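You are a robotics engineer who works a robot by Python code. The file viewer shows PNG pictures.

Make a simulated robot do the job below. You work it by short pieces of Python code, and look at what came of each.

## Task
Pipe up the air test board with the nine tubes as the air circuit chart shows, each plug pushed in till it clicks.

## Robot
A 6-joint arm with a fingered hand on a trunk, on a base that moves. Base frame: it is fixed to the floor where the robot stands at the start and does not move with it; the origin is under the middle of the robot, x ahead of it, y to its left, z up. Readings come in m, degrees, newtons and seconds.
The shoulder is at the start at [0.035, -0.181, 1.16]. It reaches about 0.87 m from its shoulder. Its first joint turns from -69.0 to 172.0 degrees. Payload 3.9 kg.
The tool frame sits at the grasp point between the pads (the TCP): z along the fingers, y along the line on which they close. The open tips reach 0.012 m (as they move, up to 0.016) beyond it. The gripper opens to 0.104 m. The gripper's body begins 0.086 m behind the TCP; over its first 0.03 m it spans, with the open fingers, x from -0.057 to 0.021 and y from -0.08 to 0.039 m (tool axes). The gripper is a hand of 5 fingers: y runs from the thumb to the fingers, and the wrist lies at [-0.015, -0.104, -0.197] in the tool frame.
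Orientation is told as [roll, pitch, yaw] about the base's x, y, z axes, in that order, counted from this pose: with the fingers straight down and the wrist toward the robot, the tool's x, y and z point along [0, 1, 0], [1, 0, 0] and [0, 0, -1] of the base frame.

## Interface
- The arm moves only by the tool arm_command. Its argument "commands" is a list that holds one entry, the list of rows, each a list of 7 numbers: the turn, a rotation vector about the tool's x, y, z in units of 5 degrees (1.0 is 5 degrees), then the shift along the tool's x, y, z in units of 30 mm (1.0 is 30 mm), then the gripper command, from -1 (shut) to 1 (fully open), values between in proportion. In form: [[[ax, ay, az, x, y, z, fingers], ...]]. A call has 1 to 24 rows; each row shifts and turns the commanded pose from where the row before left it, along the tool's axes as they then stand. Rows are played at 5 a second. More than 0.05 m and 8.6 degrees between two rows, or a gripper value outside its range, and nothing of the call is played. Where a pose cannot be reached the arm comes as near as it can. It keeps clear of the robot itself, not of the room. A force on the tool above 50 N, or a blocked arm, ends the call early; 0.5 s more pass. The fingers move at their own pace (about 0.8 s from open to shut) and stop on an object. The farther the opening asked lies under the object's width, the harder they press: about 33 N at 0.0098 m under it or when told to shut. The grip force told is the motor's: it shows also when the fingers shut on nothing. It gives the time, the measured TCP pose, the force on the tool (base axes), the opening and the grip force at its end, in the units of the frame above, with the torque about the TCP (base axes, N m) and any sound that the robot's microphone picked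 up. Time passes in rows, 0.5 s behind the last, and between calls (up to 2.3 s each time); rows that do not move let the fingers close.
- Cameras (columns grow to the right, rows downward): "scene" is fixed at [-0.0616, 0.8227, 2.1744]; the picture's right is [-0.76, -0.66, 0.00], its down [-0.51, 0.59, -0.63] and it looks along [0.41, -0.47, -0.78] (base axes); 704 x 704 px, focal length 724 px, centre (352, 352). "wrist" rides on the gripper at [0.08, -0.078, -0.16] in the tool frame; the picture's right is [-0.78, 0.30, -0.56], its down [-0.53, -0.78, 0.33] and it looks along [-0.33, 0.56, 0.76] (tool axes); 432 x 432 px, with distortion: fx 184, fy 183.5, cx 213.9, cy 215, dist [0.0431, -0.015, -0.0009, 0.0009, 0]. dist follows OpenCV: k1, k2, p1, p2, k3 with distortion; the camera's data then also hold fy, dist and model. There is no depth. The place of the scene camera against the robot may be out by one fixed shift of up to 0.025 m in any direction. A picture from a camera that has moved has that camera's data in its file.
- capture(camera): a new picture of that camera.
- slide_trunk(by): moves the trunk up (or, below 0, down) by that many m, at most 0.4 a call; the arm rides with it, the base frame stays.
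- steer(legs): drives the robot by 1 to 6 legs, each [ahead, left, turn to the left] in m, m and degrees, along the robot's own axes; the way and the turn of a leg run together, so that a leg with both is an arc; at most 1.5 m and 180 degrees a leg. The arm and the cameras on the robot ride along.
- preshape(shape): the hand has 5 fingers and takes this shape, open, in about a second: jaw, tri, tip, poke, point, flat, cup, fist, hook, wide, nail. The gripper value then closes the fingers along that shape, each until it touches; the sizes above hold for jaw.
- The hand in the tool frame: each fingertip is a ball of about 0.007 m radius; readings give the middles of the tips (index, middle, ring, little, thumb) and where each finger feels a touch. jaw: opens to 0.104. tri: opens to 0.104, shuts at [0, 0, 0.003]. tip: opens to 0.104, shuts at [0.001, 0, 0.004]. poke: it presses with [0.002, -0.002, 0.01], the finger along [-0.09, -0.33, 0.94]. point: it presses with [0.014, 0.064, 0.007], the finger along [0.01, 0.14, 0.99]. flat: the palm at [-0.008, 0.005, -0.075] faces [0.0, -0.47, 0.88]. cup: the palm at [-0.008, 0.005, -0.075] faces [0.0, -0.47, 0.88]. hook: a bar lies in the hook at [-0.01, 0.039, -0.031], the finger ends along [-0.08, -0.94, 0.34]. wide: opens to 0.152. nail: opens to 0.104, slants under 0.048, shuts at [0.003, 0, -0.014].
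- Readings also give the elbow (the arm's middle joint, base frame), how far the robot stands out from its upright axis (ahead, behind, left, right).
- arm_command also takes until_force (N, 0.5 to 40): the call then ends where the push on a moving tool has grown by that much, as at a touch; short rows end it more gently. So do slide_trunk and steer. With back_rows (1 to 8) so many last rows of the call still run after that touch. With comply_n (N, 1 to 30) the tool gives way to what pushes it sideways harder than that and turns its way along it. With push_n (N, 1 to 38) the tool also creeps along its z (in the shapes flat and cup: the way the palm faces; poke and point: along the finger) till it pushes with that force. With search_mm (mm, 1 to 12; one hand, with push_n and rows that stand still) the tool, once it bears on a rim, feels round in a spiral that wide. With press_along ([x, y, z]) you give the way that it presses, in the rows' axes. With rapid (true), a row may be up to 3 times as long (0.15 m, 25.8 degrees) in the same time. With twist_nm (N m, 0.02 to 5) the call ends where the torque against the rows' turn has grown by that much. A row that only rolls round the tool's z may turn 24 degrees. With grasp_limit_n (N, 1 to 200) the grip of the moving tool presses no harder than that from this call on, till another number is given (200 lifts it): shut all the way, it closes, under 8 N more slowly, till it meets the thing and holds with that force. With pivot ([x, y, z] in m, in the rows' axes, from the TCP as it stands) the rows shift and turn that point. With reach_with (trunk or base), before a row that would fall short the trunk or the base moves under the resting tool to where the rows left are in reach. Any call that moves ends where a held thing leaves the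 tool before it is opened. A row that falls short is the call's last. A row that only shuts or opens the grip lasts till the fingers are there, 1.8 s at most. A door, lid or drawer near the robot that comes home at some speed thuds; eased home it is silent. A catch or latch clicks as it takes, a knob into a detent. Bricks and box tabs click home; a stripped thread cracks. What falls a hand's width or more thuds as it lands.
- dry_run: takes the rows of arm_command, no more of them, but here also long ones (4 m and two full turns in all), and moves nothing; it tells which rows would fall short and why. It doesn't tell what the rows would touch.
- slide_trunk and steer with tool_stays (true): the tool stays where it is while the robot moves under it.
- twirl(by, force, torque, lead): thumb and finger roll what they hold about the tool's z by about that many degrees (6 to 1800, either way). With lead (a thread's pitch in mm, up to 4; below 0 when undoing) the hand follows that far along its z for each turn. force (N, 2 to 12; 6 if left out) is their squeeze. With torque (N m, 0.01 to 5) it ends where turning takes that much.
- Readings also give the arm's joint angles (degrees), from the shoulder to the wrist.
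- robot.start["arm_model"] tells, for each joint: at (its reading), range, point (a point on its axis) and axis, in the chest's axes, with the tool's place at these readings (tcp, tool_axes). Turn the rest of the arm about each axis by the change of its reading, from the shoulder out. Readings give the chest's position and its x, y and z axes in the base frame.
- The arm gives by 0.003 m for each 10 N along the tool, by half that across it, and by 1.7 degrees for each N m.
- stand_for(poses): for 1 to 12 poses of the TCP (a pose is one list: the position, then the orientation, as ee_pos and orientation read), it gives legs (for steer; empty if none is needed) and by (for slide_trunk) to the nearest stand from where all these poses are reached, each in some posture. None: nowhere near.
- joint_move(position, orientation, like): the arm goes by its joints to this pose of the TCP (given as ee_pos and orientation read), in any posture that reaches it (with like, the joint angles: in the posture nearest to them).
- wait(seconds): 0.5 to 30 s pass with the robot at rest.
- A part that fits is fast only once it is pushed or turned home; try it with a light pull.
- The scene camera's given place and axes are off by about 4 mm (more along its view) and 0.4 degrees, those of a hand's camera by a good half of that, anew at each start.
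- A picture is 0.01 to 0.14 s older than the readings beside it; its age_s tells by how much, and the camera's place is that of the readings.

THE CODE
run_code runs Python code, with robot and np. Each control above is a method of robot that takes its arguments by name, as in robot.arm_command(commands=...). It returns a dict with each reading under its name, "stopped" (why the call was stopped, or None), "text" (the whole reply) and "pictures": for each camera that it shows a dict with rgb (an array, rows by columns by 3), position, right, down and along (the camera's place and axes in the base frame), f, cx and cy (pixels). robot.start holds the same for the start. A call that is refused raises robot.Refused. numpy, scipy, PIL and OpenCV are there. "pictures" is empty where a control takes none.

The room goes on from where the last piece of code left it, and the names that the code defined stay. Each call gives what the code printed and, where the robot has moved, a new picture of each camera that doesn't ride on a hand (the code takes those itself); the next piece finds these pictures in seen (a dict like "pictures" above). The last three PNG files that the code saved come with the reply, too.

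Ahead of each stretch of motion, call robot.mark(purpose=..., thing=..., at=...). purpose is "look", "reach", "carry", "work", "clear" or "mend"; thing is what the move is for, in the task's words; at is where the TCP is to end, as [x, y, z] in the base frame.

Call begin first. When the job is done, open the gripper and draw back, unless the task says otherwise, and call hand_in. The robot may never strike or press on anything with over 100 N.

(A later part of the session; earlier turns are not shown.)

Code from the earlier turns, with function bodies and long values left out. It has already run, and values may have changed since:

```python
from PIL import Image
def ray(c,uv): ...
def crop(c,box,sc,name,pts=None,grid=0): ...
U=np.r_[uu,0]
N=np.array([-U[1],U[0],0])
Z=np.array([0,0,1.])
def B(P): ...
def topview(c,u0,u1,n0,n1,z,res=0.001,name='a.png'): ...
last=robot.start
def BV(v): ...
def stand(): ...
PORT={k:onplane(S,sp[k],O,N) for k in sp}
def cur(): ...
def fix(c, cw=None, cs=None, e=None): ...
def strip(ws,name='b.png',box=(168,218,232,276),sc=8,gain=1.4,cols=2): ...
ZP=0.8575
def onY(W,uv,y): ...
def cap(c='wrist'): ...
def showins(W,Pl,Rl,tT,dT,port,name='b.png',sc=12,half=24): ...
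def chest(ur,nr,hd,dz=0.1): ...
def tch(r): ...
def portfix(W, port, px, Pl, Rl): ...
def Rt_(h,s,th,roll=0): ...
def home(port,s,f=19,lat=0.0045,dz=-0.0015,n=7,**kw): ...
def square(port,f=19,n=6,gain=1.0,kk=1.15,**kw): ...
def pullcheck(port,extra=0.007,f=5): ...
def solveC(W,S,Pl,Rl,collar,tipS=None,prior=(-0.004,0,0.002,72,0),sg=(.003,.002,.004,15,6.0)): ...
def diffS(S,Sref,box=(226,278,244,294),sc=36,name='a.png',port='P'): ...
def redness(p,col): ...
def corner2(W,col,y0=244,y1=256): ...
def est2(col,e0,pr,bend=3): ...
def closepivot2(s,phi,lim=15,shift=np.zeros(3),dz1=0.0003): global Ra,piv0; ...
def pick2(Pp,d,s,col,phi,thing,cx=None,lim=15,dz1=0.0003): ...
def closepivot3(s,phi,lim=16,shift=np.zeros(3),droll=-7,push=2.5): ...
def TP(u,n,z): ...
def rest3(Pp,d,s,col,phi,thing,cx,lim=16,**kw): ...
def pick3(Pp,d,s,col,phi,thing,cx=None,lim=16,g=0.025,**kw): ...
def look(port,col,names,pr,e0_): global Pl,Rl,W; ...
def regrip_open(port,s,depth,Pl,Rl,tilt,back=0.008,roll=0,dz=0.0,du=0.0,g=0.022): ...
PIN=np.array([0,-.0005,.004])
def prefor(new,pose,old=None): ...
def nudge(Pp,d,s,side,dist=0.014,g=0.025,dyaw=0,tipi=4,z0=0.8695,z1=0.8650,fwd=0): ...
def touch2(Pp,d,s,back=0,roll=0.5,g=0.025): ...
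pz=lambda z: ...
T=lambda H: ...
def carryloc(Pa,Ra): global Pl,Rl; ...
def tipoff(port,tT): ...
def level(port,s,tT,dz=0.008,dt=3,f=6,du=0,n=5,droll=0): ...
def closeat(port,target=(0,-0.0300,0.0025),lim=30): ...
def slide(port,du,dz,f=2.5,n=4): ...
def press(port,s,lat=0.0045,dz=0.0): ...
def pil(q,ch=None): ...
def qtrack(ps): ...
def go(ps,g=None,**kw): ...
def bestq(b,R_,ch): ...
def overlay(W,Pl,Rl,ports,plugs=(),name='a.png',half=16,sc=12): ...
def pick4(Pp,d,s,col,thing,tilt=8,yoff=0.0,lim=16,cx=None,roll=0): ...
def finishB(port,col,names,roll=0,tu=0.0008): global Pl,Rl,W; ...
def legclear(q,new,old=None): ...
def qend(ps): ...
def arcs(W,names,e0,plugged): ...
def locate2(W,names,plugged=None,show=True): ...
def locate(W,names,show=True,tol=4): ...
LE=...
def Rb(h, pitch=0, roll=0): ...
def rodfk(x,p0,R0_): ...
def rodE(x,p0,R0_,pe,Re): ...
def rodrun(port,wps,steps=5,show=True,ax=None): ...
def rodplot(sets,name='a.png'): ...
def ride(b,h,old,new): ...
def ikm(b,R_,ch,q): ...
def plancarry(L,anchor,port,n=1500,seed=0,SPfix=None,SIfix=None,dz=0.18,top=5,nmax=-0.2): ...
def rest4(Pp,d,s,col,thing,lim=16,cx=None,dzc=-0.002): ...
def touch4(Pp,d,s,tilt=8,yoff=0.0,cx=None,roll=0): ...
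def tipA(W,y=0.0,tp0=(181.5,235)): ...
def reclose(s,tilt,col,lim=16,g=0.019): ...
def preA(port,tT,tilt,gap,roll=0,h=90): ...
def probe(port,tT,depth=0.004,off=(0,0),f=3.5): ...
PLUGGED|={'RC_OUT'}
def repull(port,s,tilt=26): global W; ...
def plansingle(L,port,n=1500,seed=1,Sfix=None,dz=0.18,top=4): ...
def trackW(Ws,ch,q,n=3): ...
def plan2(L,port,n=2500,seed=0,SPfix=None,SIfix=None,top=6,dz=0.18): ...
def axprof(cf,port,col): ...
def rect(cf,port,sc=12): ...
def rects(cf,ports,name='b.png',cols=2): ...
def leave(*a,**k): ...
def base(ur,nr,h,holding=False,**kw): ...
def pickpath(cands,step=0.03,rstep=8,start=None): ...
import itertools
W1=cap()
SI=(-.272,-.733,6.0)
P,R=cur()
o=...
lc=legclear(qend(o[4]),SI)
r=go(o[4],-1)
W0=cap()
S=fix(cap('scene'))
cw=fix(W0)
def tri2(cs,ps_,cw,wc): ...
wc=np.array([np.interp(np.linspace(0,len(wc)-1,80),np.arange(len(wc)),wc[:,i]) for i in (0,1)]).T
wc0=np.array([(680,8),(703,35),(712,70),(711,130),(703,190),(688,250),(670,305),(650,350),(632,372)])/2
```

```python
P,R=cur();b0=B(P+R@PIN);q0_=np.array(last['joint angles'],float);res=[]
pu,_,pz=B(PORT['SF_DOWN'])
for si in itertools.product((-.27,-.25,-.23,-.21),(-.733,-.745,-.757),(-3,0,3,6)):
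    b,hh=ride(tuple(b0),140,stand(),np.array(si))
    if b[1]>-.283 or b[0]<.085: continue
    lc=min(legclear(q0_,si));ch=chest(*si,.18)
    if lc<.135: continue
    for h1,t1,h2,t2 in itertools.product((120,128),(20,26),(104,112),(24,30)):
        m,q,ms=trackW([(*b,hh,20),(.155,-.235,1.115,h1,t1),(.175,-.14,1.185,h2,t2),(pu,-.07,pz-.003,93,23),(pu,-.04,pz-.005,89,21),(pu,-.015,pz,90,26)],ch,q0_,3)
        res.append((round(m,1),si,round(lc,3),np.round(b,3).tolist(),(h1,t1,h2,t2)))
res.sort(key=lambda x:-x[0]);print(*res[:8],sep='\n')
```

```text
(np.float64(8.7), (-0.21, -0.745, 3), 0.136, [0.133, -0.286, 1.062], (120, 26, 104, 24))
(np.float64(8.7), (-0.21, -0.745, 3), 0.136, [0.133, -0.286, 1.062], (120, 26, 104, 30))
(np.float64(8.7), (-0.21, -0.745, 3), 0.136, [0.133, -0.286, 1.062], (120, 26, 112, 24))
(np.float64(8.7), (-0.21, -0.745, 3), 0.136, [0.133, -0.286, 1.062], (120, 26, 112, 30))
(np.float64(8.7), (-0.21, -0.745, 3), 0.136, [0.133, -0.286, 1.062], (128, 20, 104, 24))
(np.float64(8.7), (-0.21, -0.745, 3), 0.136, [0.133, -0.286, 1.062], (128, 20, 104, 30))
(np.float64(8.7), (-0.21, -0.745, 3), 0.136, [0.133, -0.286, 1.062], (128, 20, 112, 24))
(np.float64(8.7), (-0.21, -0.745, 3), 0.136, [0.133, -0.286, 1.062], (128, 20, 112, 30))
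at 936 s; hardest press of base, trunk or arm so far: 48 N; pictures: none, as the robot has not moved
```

```python
seen_=set()
for x in res:
    if x[1] not in seen_: seen_.add(x[1]);print(x)
for si in ((-.23,-.745,3),(-.235,-.74,2),(-.24,-.745,3)):
    b,hh=ride(tuple(b0),140,stand(),np.array(si));ch=chest(*si,.18)
    print(si,np.round(trackW([(*b,hh,20),(.155,-.235,1.115,124,24),(.175,-.14,1.185,108,26),(pu,-.07,pz-.003,93,23),(pu,-.04,pz-.005,89,21),(pu,-.015,pz,90,26)],ch,q0_,3)[2]))
```

```text
(np.float64(8.7), (-0.21, -0.745, 3), 0.136, [0.133, -0.286, 1.062], (120, 26, 104, 24))
(np.float64(8.2), (-0.23, -0.733, 0), 0.147, [0.137, -0.293, 1.062], (120, 20, 104, 24))
(np.float64(6.4), (-0.23, -0.745, 3), 0.153, [0.113, -0.286, 1.062], (120, 20, 104, 24))
(np.float64(5.4), (-0.25, -0.733, 0), 0.166, [0.117, -0.293, 1.062], (120, 20, 104, 24))
(np.float64(3.9), (-0.25, -0.757, 0), 0.159, [0.117, -0.317, 1.062], (120, 20, 104, 24))
(np.float64(3.8), (-0.27, -0.733, 0), 0.185, [0.097, -0.293, 1.062], (120, 20, 104, 24))
(np.float64(3.8), (-0.27, -0.757, -3), 0.174, [0.119, -0.337, 1.062], (120, 20, 104, 24))
(np.float64(3.3), (-0.25, -0.745, 3), 0.171, [0.093, -0.286, 1.062], (120, 20, 104, 24))
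(np.float64(3.3), (-0.23, -0.733, -3), 0.139, [0.159, -0.313, 1.062], (120, 20, 104, 24))
(np.float64(3.3), (-0.23, -0.745, 0), 0.143, [0.137, -0.305, 1.062], (120, 20, 104, 24))
(np.float64(3.1), (-0.23, -0.757, 3), 0.148, [0.113, -0.298, 1.062], (120, 20, 104, 24))
(np.float64(2.2), (-0.27, -0.745, -3), 0.175, [0.119, -0.325, 1.062], (120, 20, 104, 24))
(np.float64(2.1), (-0.25, -0.733, -3), 0.158, [0.139, -0.313, 1.062], (120, 20, 104, 24))
(np.float64(2.1), (-0.25, -0.745, 0), 0.162, [0.117, -0.305, 1.062], (120, 20, 104, 24))
(np.float64(0.4), (-0.27, -0.733, -3), 0.178, [0.119, -0.313, 1.062], (120, 20, 104, 24))
(np.float64(-0.0), (-0.27, -0.757, 0), 0.179, [0.097, -0.317, 1.062], (120, 20, 104, 24))
(np.float64(-0.3), (-0.25, -0.757, 3), 0.167, [0.093, -0.298, 1.062], (120, 20, 104, 24))
(np.float64(-2.0), (-0.27, -0.745, 0), 0.181, [0.097, -0.305, 1.062], (120, 20, 104, 24))
(np.float64(-2.5), (-0.23, -0.745, -3), 0.136, [0.159, -0.325, 1.062], (120, 20, 104, 24))
(np.float64(-4.6), (-0.25, -0.757, -3), 0.154, [0.139, -0.337, 1.062], (120, 20, 104, 24))
(np.float64(-5.6), (-0.23, -0.757, 0), 0.139, [0.137, -0.317, 1.062], (120, 20, 104, 24))
(np.float64(-7.2), (-0.25, -0.745, -3), 0.156, [0.139, -0.325, 1.062], (120, 20, 104, 24))
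(-0.23, -0.745, 3) [14. 17. 19. 14. 12. 13. 14. 16. 19. 21. 19. 11. 10.  8.  6.]
(-0.235, -0.74, 2) [14. 17. 19. 14. 12. 13. 15. 17. 19. 21. 20. 12. 10.  9.  7.]
(-0.24, -0.745, 3) [14. 17. 21. 15. 13. 14. 15. 17. 20. 22. 18. 10.  9.  7.  5.]
at 936 s; hardest press of base, trunk or arm so far: 48 N; pictures: none, as the robot has not moved
```

```python
SI=(-.232,-.732,1.5);print(ride(tuple(b0),140,stand(),np.array(SI)),legclear(q0_,SI))
r=base(*SI,holding=True);tch(r);W=cap();tp,an=tipA(W,-0.002);Image.fromarray(W['rgb']).resize((864,864),Image.BICUBIC).save('a.png');print(pil(last['joint angles']))
```

```text
((np.float64(0.123), np.float64(-0.282), np.float64(1.0618469062907698)), np.float64(134.467733578088)) [0.389, 0.329, 0.269, 0.211, 0.155]
t 938.3 B [ 0.1229 -0.2825  1.064 ] o [20.1, 0.2, -31.8] F(u,n,z) [ 0.6 -0.2 -0.1] w 0.0078 ff 16.0 q [  0  41 129  17 -89  74] | stop: None {'touch': [[0.0078, 0.0061, 0.0042], [-0.0076, 0.0067, 0.0045], None, None, [-0.0011, -0.0074, 0.0028]], 'hardest press of base, trunk or arm so far': '48 N', 'stops so far': 2}
stand [-0.232  -0.7296  1.3323]
   tips [[8.1, 10.1, 3.5], [-8.8, 12.0, 3.8], [-1.0, -13.4, 2.9]] touch [[-0.3, -4.0, 0.7], [1.2, -5.3, 0.7], [-0.1, 6.0, -0.1]]
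   stem [181.14 236.58] 25.3 [25.1 -2.   9.5]
(0.15181832076102425, array([ 0.1661, -0.6785,  1.094 ]))
at 939 s; hardest press of base, trunk or arm so far: 48 N; pictures: scene, a.png
```

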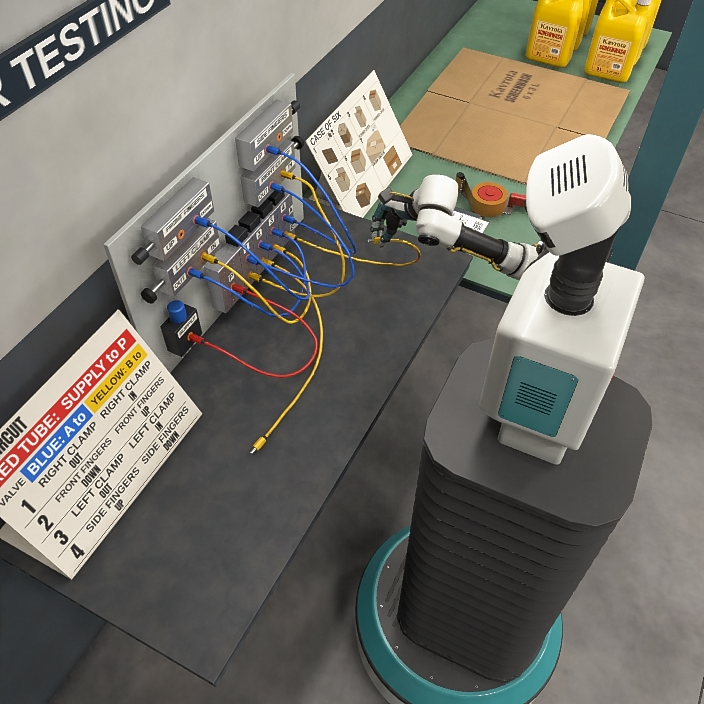

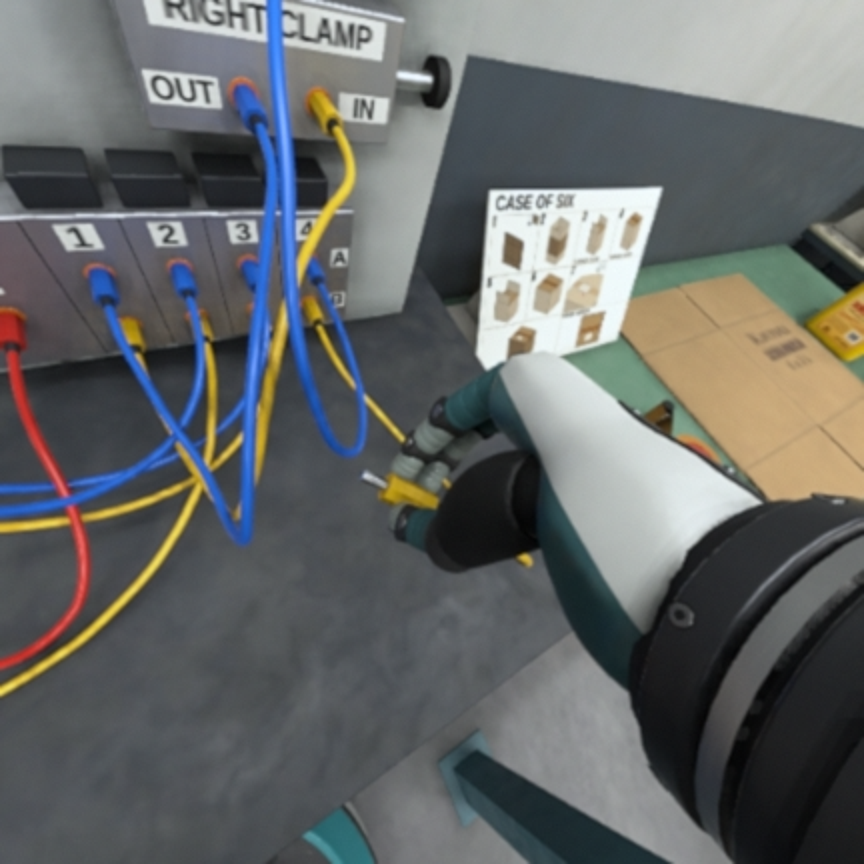

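```python
tT=onY(W,(180.2,236.8),-0.003);print(tT)
o=pickpath([[(u1,-.225,1.115,h1,t1),(.172,-.135,1.188,h2,t2),preA('SF_DOWN',tT,22,0.035,0,92),preA('SF_DOWN',tT,21,0.013,0,89)] for u1,h1,t1,h2,t2 in itertools.product((.15,),(116,122),(20,24),(104,110),(25,))],step=0.022,rstep=5)
assert o[0]>=8 and o[1]>0.14
r=go(o[4],-1);tch(r);W=cap();tp,an=tipA(W,-0.002)
Pl,Rl=locate(W,['SF_UP','SF_DOWN'],tol=8);print(tipoff('SF_DOWN',tT))
dT=(tT-np.array([0,-.0005,.004]))/np.linalg.norm(tT-np.array([0,-.0005,.004]))
showins(W,Pl,Rl,tT,dT,'SF_DOWN');overlay(W,Pl,Rl,['SF_UP','SF_DOWN','RC_OUT','RC_IN'],['SF_UP','RC_OUT','RC_IN'],half=20,sc=8)
```

```text
[ 0.026  -0.003   0.0089]
(13, 0.159, 12) [(0.15, -0.225, 1.115, 122, 24), (0.172, -0.135, 1.188, 110, 25)] 15
(12, 0.164, 12) [(0.15, -0.225, 1.115, 116, 24), (0.172, -0.135, 1.188, 110, 25)] 15
(12, 0.159, 13) [(0.15, -0.225, 1.115, 122, 24), (0.172, -0.135, 1.188, 104, 25)] 15
t 942.5 B [ 0.1778 -0.0384  1.2088] o [20.9, 0.0, -77.1] F(u,n,z) [-0.5 -1.   0. ] w 0.008 ff 15.6 q [ 71   9  42 -32 -89  85] | stop: None {'touch': [[0.0076, 0.0069, 0.0043], [-0.0097, 0.0065, 0.0034], None, None, [-0.0001, -0.0082, 0.0033]], "joints allow a turn about the tool's z of": [10.0, -140.0], 'hardest press of base, trunk or arm so far': '48 N', 'stops so far': 2}
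   tips [[8.1, 11.0, 4.0], [-8.5, 11.4, 3.5], [0.3, -12.6, 2.7]] touch [[-0.5, -4.1, 0.3], [-1.2, -4.9, -0.1], [-0.4, 4.4, 0.6]]
   stem [182.28 235.05] 28.9 [26. -2.  5.]
   arcs {'SF_UP': 0, 'SF_DOWN': 2} loc-read [-0.  -0.5  0.8] dR 0.00 rms 0.16
[  0.2 -11.3   1.5]
at 943 s; hardest press of base, trunk or arm so far: 48 N; pictures: scene, b.png, a.png
```

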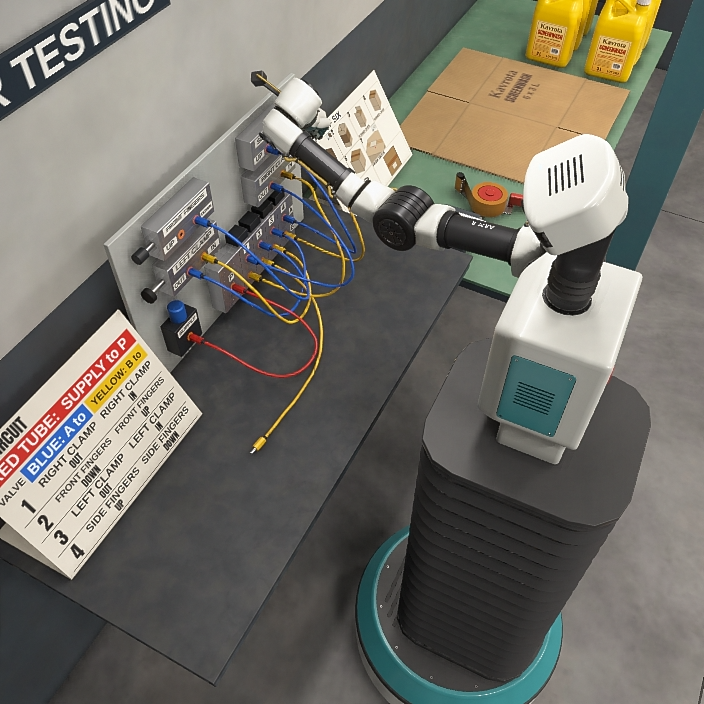

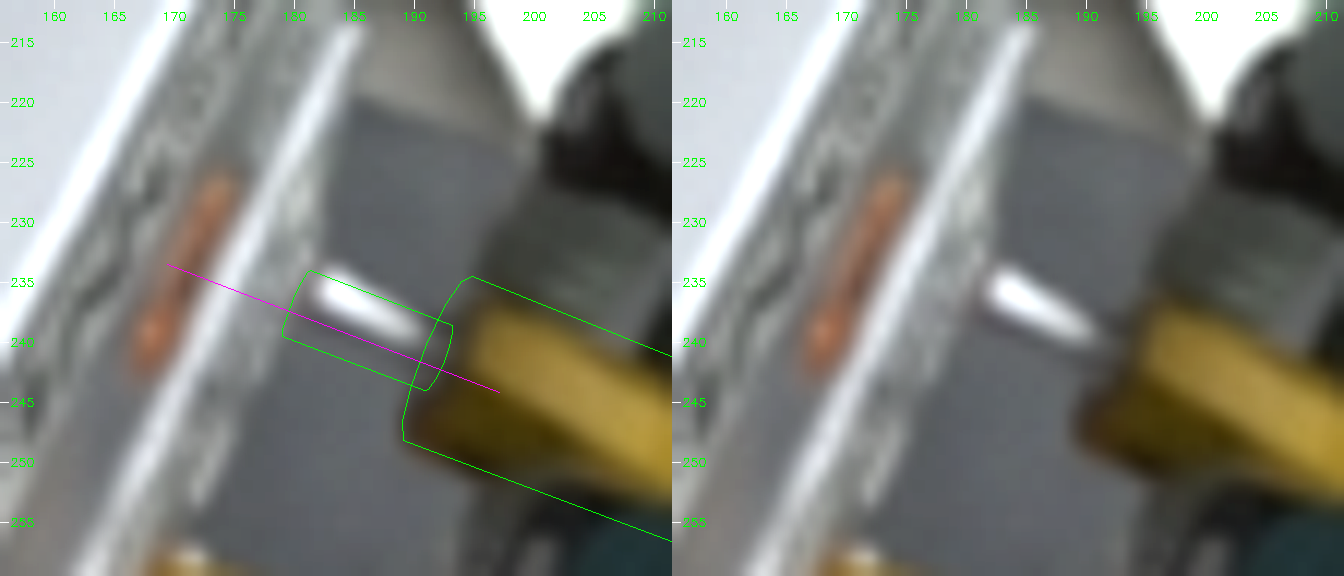

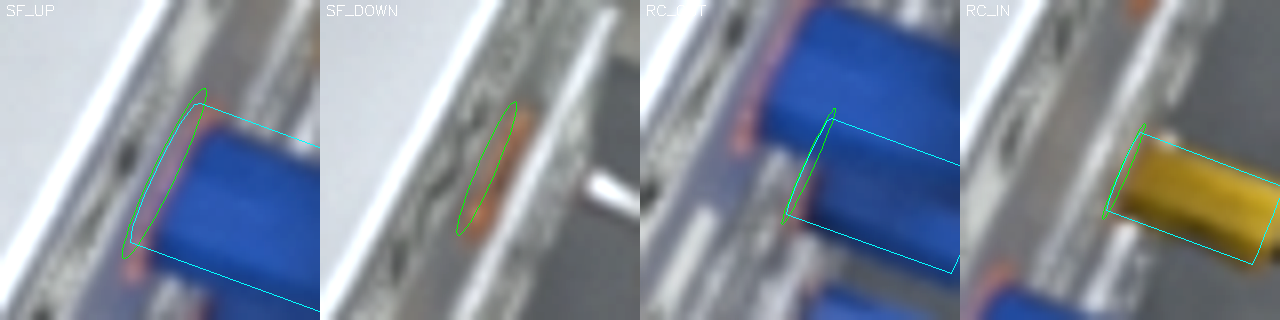

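```python
Pl,Rl=cur();Pl=Pl+0.0008*U+0.0015*N
Pl=portfix(W,'SF_DOWN',(170.9,234.3),Pl,Rl);print(BV(Pl-cur()[0])*1000)
tT=onY(W,(181.0,235.5),-0.0017);print(tT,tipoff('SF_DOWN',tT))
robot.mark(purpose='work',thing='yellow tube plug into SIDE FINGERS DOWN',at=(PORT['SF_DOWN']-0.022*N).tolist())
r=probe('SF_DOWN',tT,0.004,(0,0.0))
W=cap();dT=(tT-np.array([0,-.0005,.004]))/np.linalg.norm(tT-np.array([0,-.0005,.004]))
showins(W,Pl,Rl,tT,dT,'SF_DOWN')
```

```text
[ 0.5537  1.2931 -0.1336]
[ 0.0261 -0.0017  0.0081] [ 2.1 -9.8  1.4]
probe z 1.2084 w 7.1 ff 16.4 F [-0.2 -3.2 -1.2]  
   tips [[8.1, 11.0, 4.0], [-9.1, 11.6, 3.3], [-0.3, -13.3, 2.8]] touch [[0.0, -4.6, -0.2], [-0.2, -3.6, -0.3], [-0.2, 5.1, -0.1]]
   tip-port [0.4 0.7 0.9]
   tcp-port [  1.1 -27.9  -0.6] M_port [ 0.02  0.   -0.01] o [20.8, 0.0, -77.1] t 945.0 heard None
at 945 s; hardest press of base, trunk or arm so far: 48 N; pictures: scene, b.png
```

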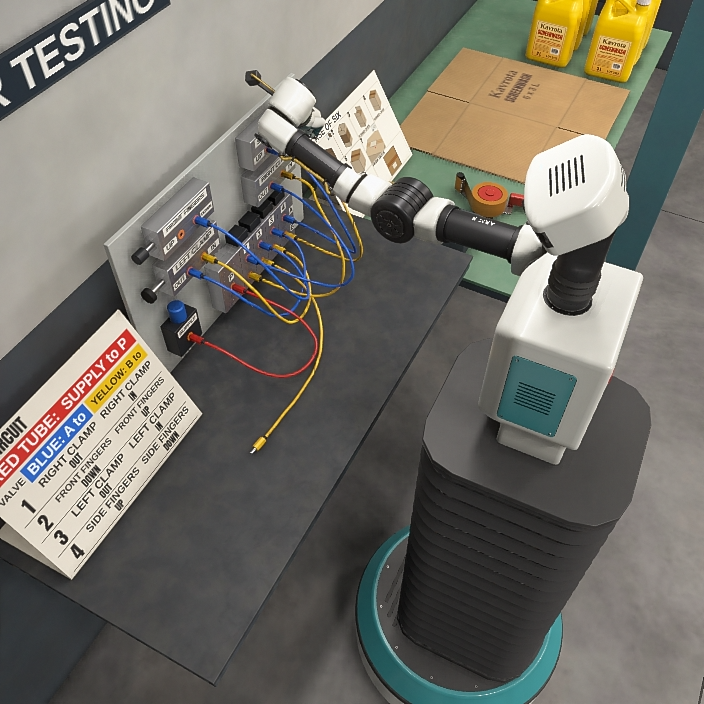

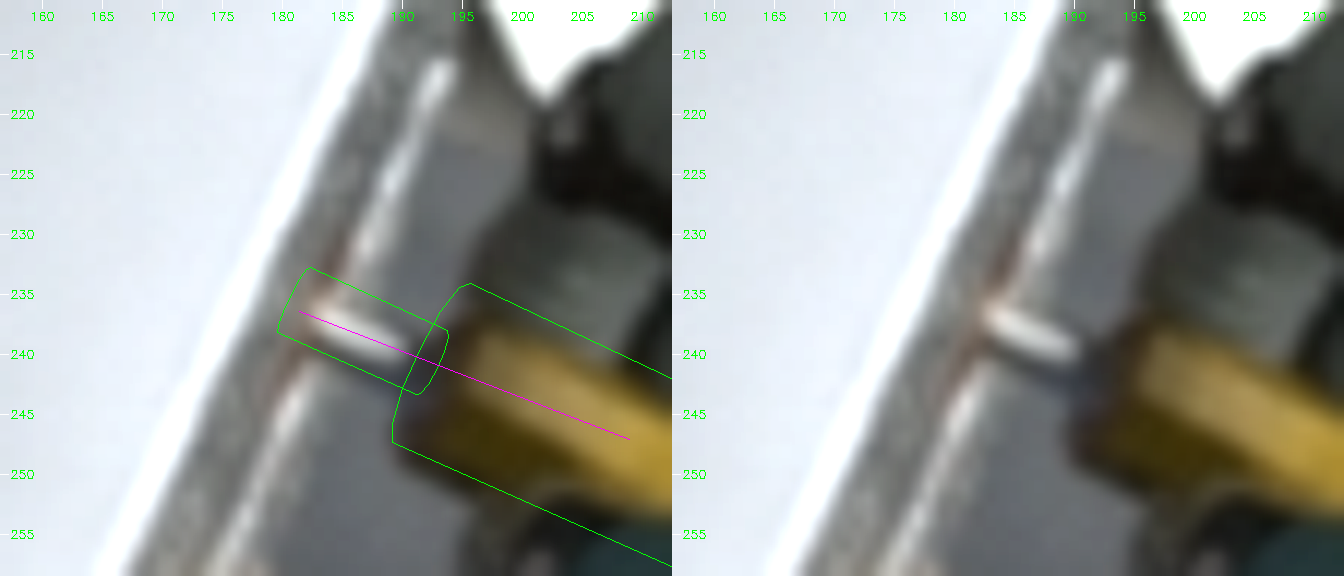

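```python
r=level('SF_DOWN',1,None,0.006,3,6,n=7,du=-0.0005);print(tipoff('SF_DOWN',tT));W1=cap()
strip([W,W1])
```

```text
level z 1.2128 w 7.0 ff 15.9 F [ 0.3 -5.  -2.1]  
   tips [[8.9, 10.9, 3.9], [-10.3, 10.7, 2.7], [-3.6, -13.3, 3.6]] touch [[-1.6, -5.1, 2.3], [0.0, -3.3, 0.4], [1.1, 5.4, 0.3]]
   tcp-port [  1.2 -25.5   3.8] M_port [-0.    0.03 -0.01] o [23.9, -0.2, -77.4] t 947.1 heard None
[0.6 2.9 6.8]
at 947 s; hardest press of base, trunk or arm so far: 48 N; pictures: scene, b.png
```

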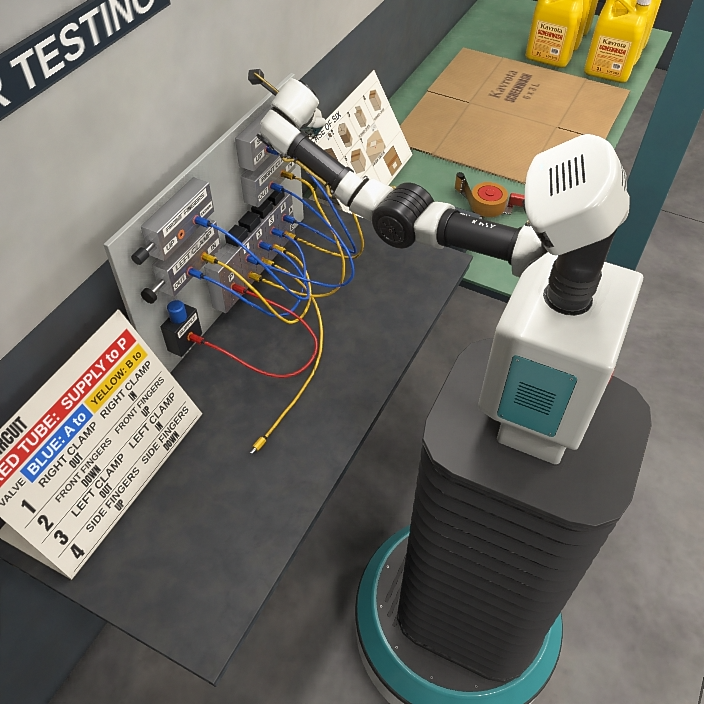

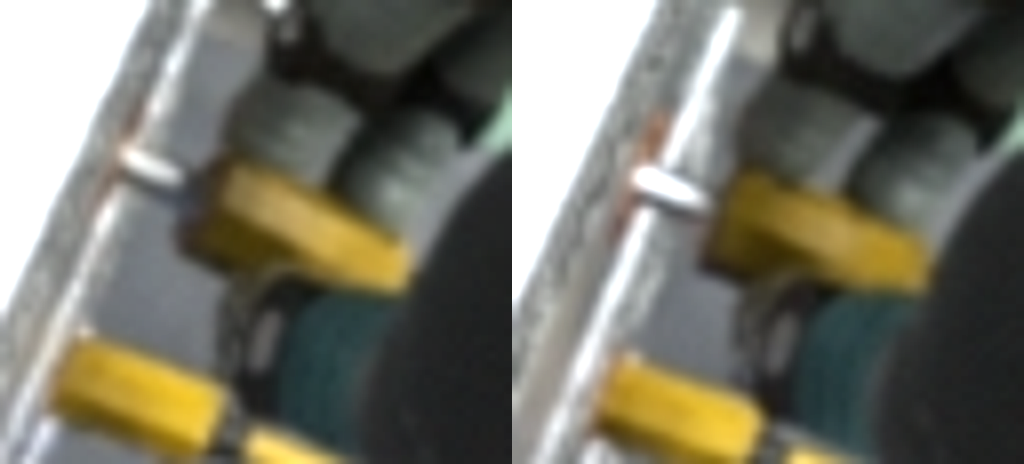

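```python
r=level('SF_DOWN',1,None,0.002,2,9,n=6);print(tipoff('SF_DOWN',tT))
W=cap();print(BV(Pl-PORT['SF_DOWN'])*1000)
strip([W1,W])
```

```text
level z 1.2153 w 6.9 ff 16.1 F [-1.1 -7.4 -1.1]  
   tips [[8.4, 8.5, 3.5], [-8.0, 10.8, 3.2], [-1.9, -13.4, 2.9]] touch [[0.0, -4.3, 2.9], [0.5, -3.9, 0.3], [0.0, 4.7, 0.8]]
   tcp-port [  2.4 -24.6   6.3] M_port [ 0.02 -0.    0.01] o [25.7, -0.2, -77.5] t 948.5 heard None
[ 1.9  3.8 10.1]
[  2.9713 -23.2961   6.1271]
at 949 s; hardest press of base, trunk or arm so far: 48 N; pictures: scene, b.png
```

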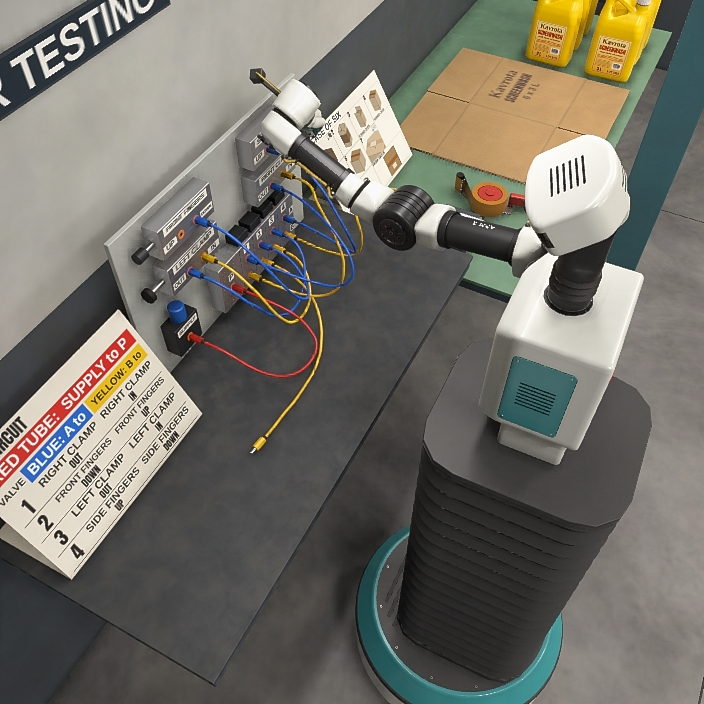

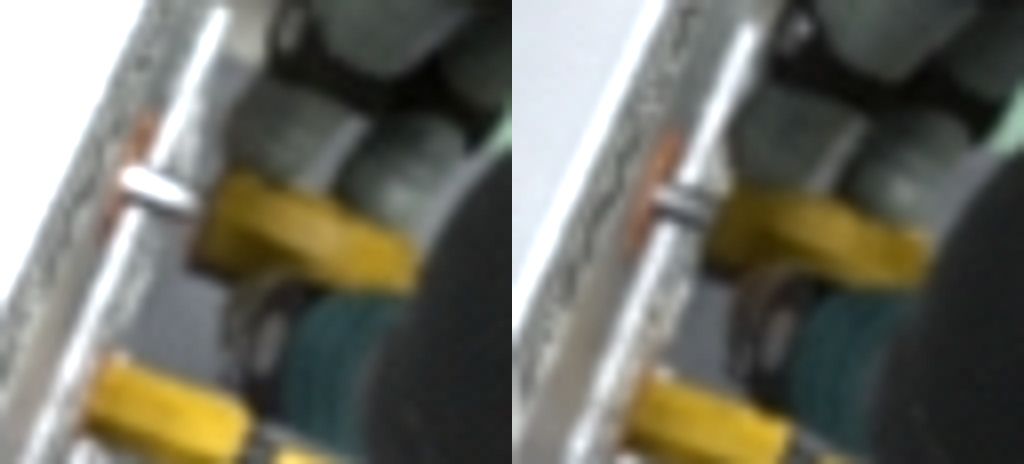

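```python
r=level('SF_DOWN',1,None,0.0003,0,10,du=-0.0025,n=5);print(tipoff('SF_DOWN',tT))
W1=cap();print(BV(Pl-PORT['SF_DOWN'])*1000)
strip([W,W1])
```

```text
level z 1.2163 w 7.2 ff 16.0 F [ 1.3 -7.7  0.7]  
   tips [[8.5, 8.7, 4.4], [-8.5, 11.4, 2.9], [-0.7, -14.1, 3.6]] touch [[0.1, -3.6, 1.8], [0.2, -4.4, 0.2], [0.0, 6.0, 0.7]]
   tcp-port [ -0.9 -21.2   7.3] M_port [-0.   -0.01  0.04] o [25.9, -0.2, -77.4] t 950.0 heard None
[-1.5  7.1 11.2]
[ -0.3188 -19.9159   7.1271]
at 950 s; hardest press of base, trunk or arm so far: 48 N; pictures: scene, b.png
```

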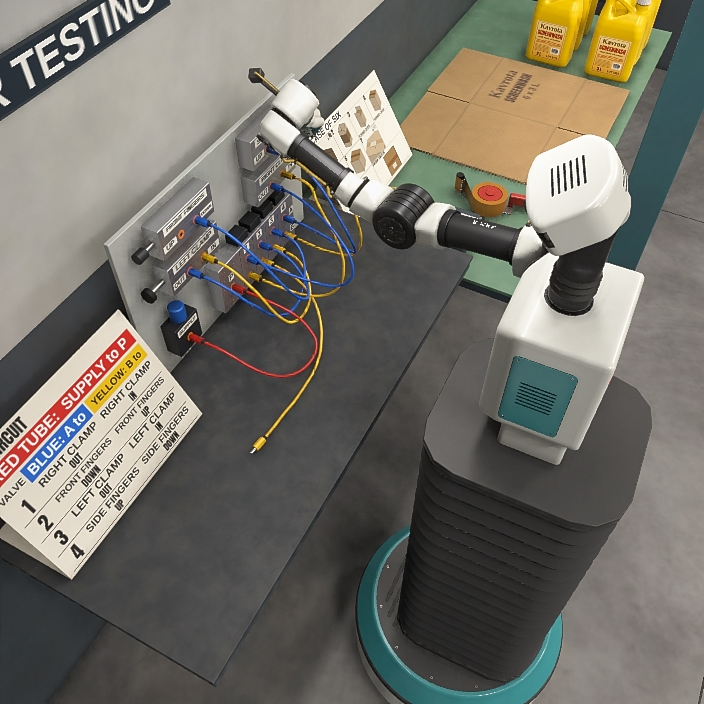

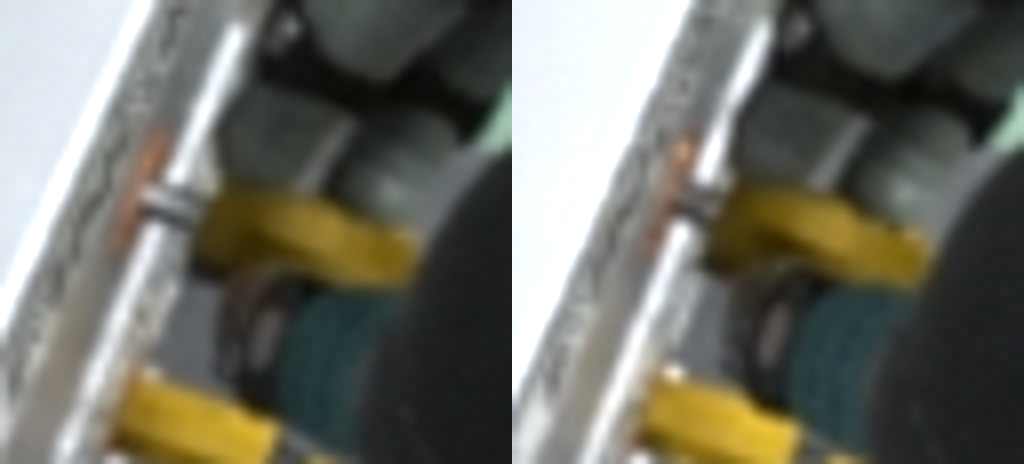

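```python
r=regrip_open('SF_DOWN',1,0.007,Pl,Rl,26,back=0.0062,dz=0.001)
W=cap();Pl,Rl=cur();Pl=Pl+0.0006*U+0.0013*N
tT_=Rl.T@(PORT['SF_DOWN']+0.007*N-Pl);showins(W,Pl,Rl,tT_,Rl.T@N,'SF_DOWN',half=32,sc=9)
```

```text
regrip z 1.2149 w 22.2 ff 0.0 F [-0.1 -0.3 -0.5]  
   tips [[8.7, 17.8, 4.1], [-8.8, 18.6, 3.2], [-0.1, -19.5, 3.0]] touch [None, None, None]
   tcp-port [  0.6 -31.3   5.9] M_port [ 0.   -0.02 -0.  ] o [25.9, 0.1, -76.1] t 951.8 heard None
at 952 s; hardest press of base, trunk or arm so far: 48 N; pictures: scene, b.png
```

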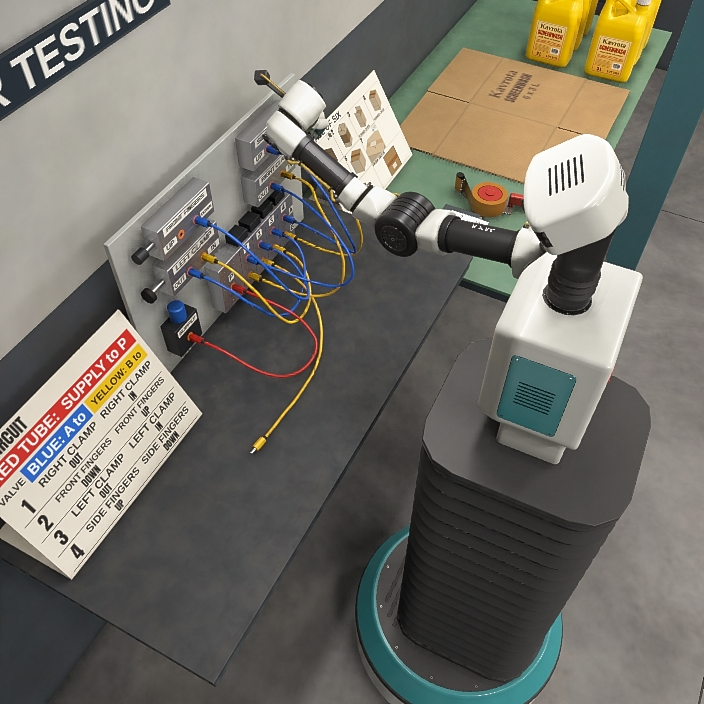

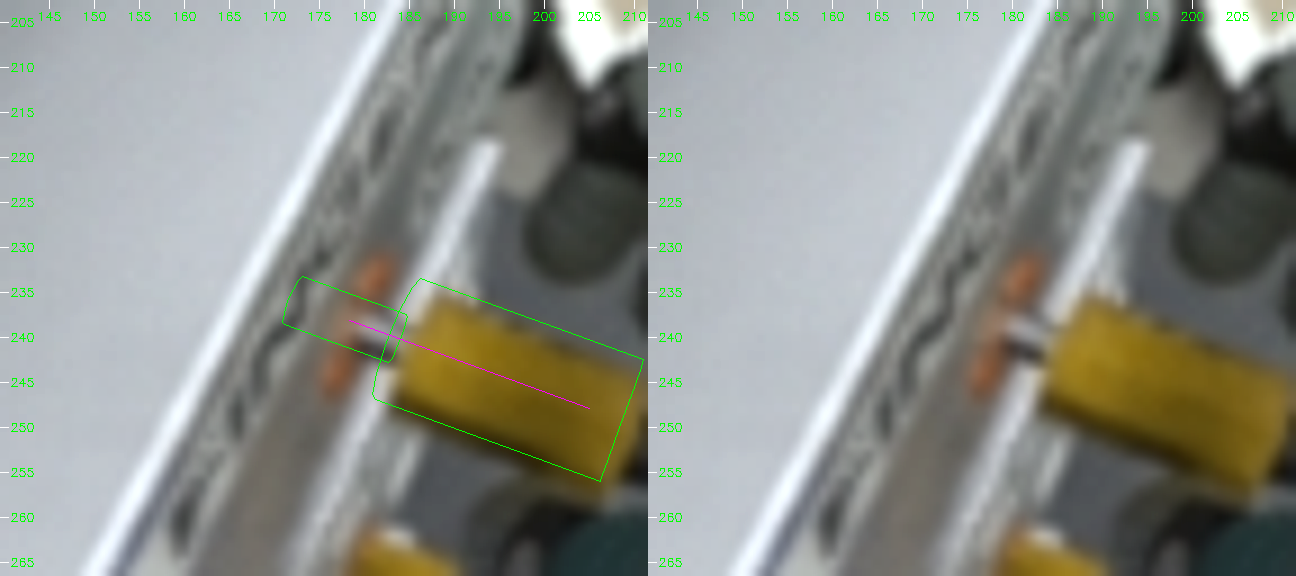

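```python
Pl,Rl=cur()
r=closeat('SF_DOWN',(-0.0002,-0.0308,0.0048))
W1=cap()
r=home('SF_DOWN',1,f=24,lat=0.0045,dz=0.0,n=8)
W2=cap();strip([W1,W2],box=(168,218,232,276))
```

```text
close z 1.2140 w 8.6 ff 29.7 F [ 0.9 -3.9  2.6]  
   tips [[10.6, 10.3, 2.6], [-11.1, 9.7, 2.2], [0.6, -9.7, 2.1]] touch [[-1.6, -3.9, 1.8], [-0.4, -3.1, -0.2], [-0.8, 3.4, 1.7]]
   tcp-port [ -1.3 -31.1   5. ] M_port [-0.    0.03  0.  ] o [25.9, 0.1, -76.1] t 953.4 heard None
home z 1.2150 w 6.0 ff 29.7 F [  4.5 -21.2   1.2]  
   tips [[11.1, 9.8, 3.9], [-9.0, 8.6, 3.2], [2.1, -10.2, 1.7]] touch [[-0.1, -2.6, 0.5], [2.8, -0.7, 2.8], [0.0, 5.7, 2.0]]
   tcp-port [ -1.3 -30.    6. ] M_port [-0.03  0.04 -0.06] o [25.5, -0.1, -77.0] t 955.9 heard None
at 956 s; hardest press of base, trunk or arm so far: 48 N; pictures: scene, b.png
```

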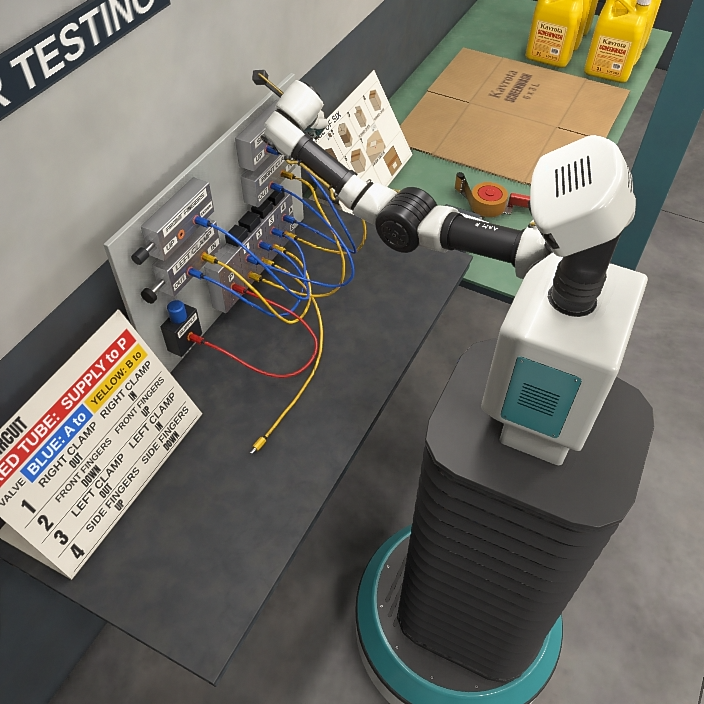

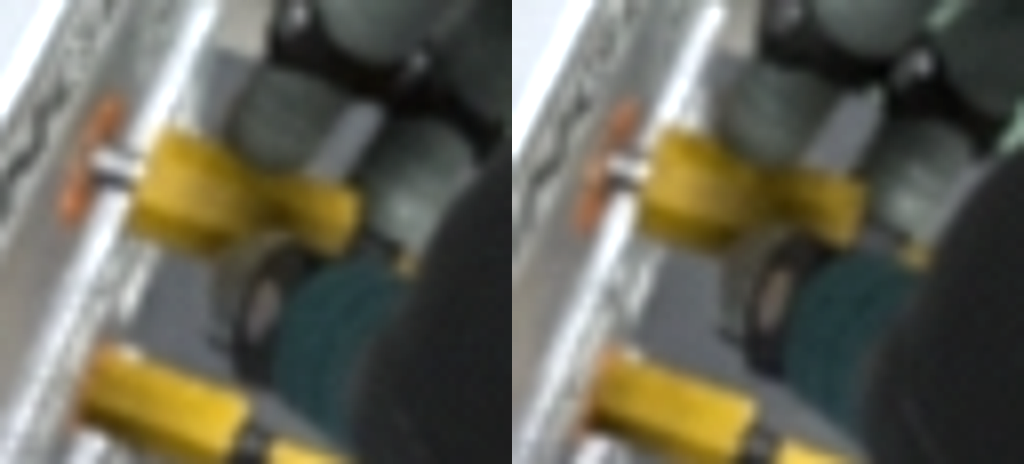

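```python
r=square('SF_DOWN',f=27,n=7)
W3=cap();strip([W2,W3],box=(168,218,232,276))
```

```text
du,dz -1.7 0.9
square z 1.2165 w 6.0 ff 29.7 F [  3.7 -24.7   1.5]  snap
   tips [[11.2, 10.2, 4.5], [-9.7, 9.6, 2.7], [1.4, -9.0, 2.7]] touch [[-0.6, -2.9, 0.8], [3.4, -2.0, 3.5], [0.3, 3.1, 1.0]]
   tcp-port [ -1.3 -25.2   7.5] M_port [ 0.02  0.05 -0.16] o [25.2, 0.0, -77.0] t 957.6 heard snap
at 958 s; hardest press of base, trunk or arm so far: 48 N; pictures: scene, b.png
```

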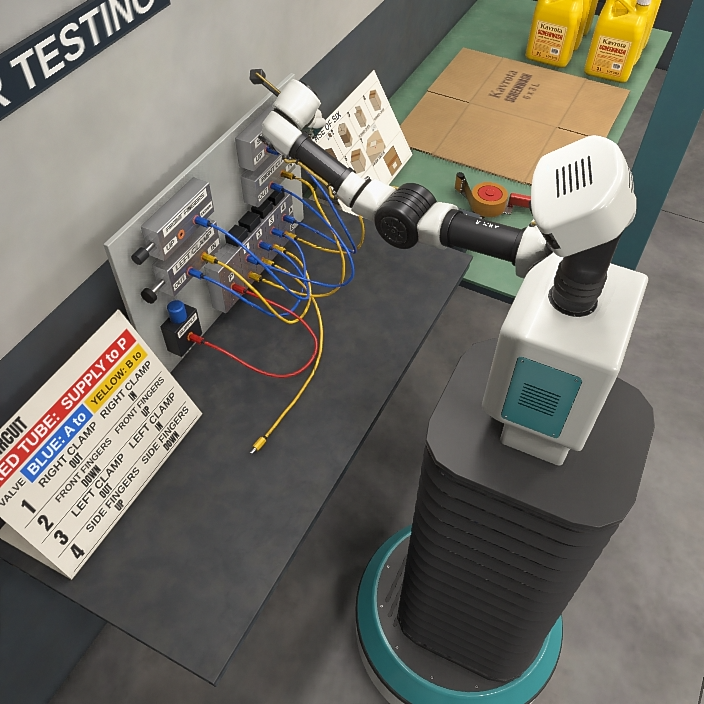

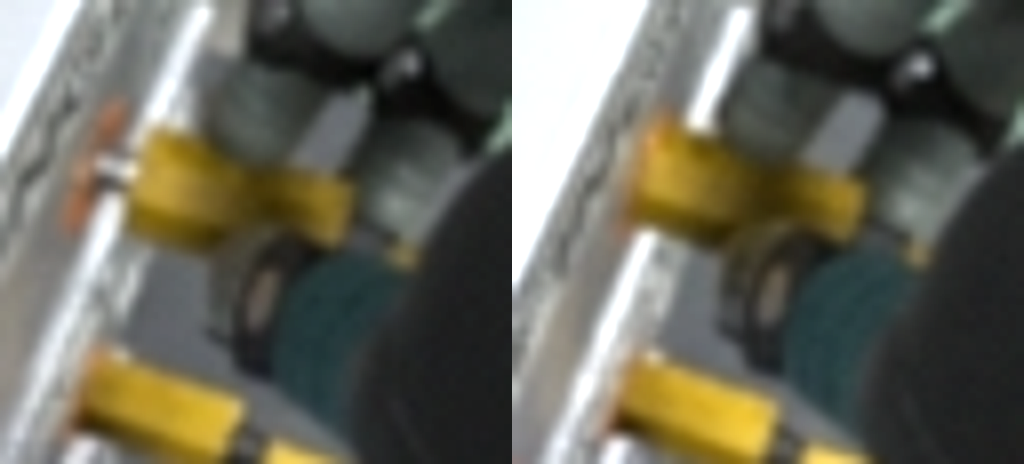

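```python
r=pullcheck('SF_DOWN',extra=0.0055)
W4=cap();strip([W3,W4],box=(168,218,232,276))
PLUGGED.add('SF_DOWN');LE.pop('y3',None)
S=fix(cap('scene'));topview(S,-0.42,-0.10,-0.30,-0.16,ZP,res=0.0003)
```

```text
pull z 1.2151 w 5.3 ff 29.7 F [2.5 5.  0.7]  
   tips [[11.5, 11.9, 4.3], [-8.6, 8.9, 3.6], [3.9, -7.8, 2.3]] touch [[-0.7, -2.9, 0.9], [2.6, -2.3, 3.5], [-0.5, 3.9, 0.0]]
   tcp-port [ -2.7 -26.9   6.1] M_port [-0.   -0.05 -0.1 ] o [26.2, 0.3, -76.3] t 958.7 heard None
at 959 s; hardest press of base, trunk or arm so far: 48 N; pictures: scene, b.png, a.png
```

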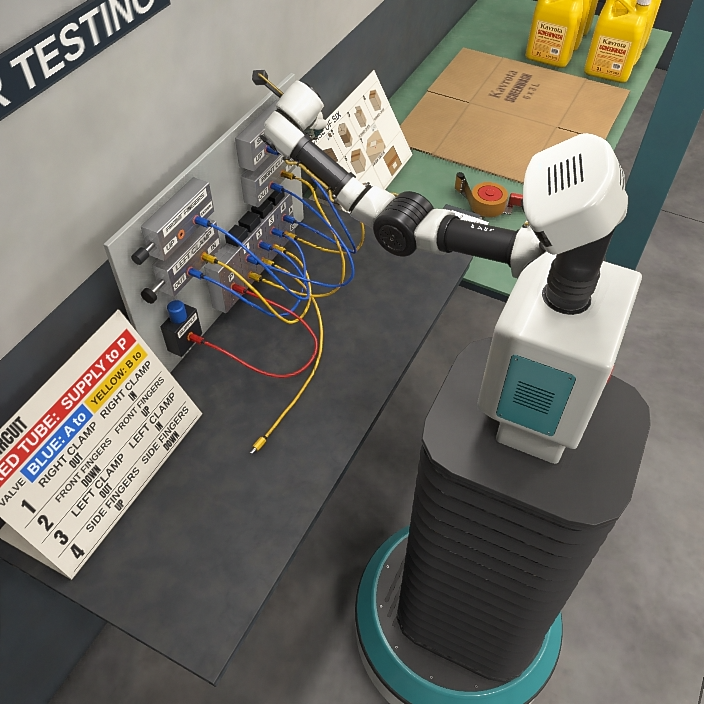

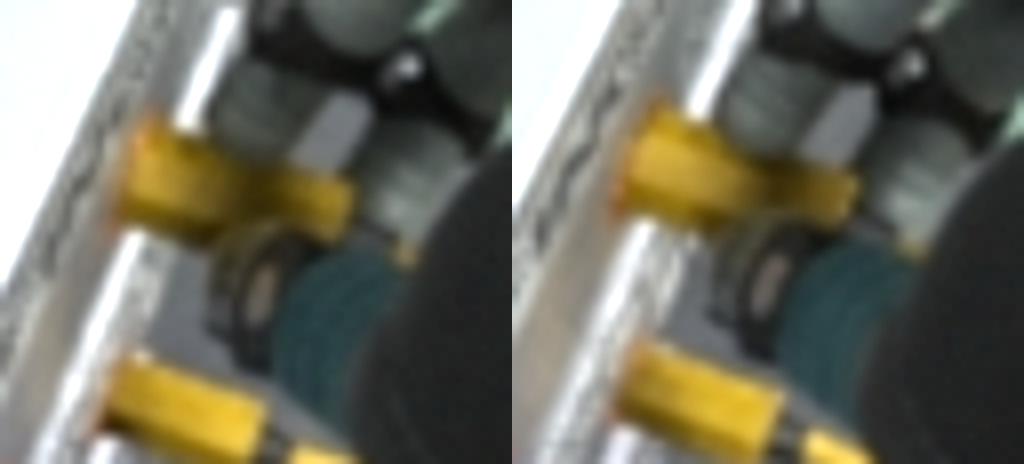

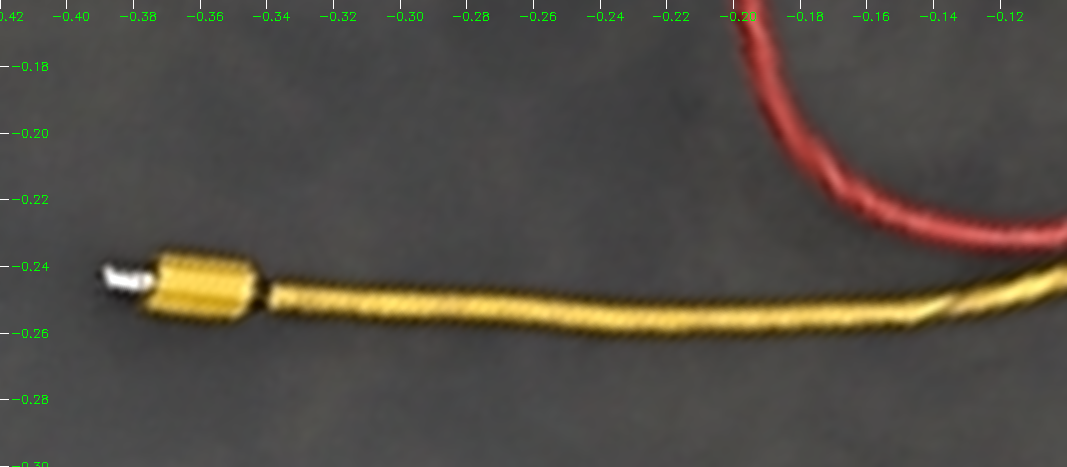

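```python
pu,_,pz=B(PORT['FF_UP']);res=[]
for s_ in itertools.product((-.54,-.52),(-.735,-.755,-.775,-.795),(4,9,14,19,24)):
    ch=chest(*s_,.18);m0,q=bestq((-.36,-.246,ZP),Rt_(175,1,6),ch)
    if m0<10: continue
    for (h1,t1),(n2,h2,t2) in itertools.product(((160,16),(150,20)),((-.19,125,28),(-.17,120,24),(-.19,135,32),(-.16,125,32))):
        m,q1,ms=trackW([(-.36,-.246,ZP,175,6),(-.305,-.245,.99,h1,t1),(-.23,n2,1.14,h2,t2),(pu,-.075,pz-.003,94,24),(pu,-.04,pz-.005,89,21),(pu,-.015,pz,90,26)],ch,q,3)
        res.append((round(min(m,m0),1),s_,round(m0),(h1,t1),(n2,h2,t2),np.round(ms).astype(int).tolist()))
res.sort(key=lambda x:-x[0]);print(*res[:8],sep='\n')
```

```text
(np.float64(12.4), (-0.54, -0.755, 9), 17, (160, 16), (-0.16, 125, 32), [22, 27, 21, 22, 23, 20, 14, 12, 13, 14, 16, 18, 19, 18, 17])
(np.float64(12.4), (-0.54, -0.755, 9), 17, (150, 20), (-0.16, 125, 32), [21, 26, 21, 21, 23, 20, 14, 12, 13, 14, 16, 18, 19, 18, 17])
(np.float64(12.1), (-0.54, -0.775, 14), 23, (160, 16), (-0.16, 125, 32), [29, 27, 22, 22, 24, 23, 15, 12, 13, 15, 17, 18, 17, 15, 14])
(np.float64(12.1), (-0.54, -0.775, 14), 23, (150, 20), (-0.16, 125, 32), [29, 27, 21, 21, 23, 23, 15, 12, 13, 15, 17, 18, 17, 15, 14])
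(np.float64(11.9), (-0.52, -0.755, 9), 13, (160, 16), (-0.16, 125, 32), [17, 23, 21, 21, 21, 18, 13, 12, 12, 13, 15, 17, 19, 19, 17])
(np.float64(11.9), (-0.52, -0.755, 9), 13, (150, 20), (-0.16, 125, 32), [17, 21, 21, 21, 21, 18, 13, 12, 12, 13, 15, 17, 19, 19, 17])
(np.float64(11.5), (-0.54, -0.755, 9), 17, (160, 16), (-0.19, 135, 32), [22, 27, 21, 19, 19, 19, 14, 11, 13, 14, 16, 18, 19, 18, 17])
(np.float64(11.5), (-0.54, -0.755, 9), 17, (150, 20), (-0.19, 135, 32), [21, 26, 21, 19, 18, 19, 14, 11, 13, 14, 16, 18, 19, 18, 17])
at 959 s; hardest press of base, trunk or arm so far: 48 N; pictures: none, as the robot has not moved
```

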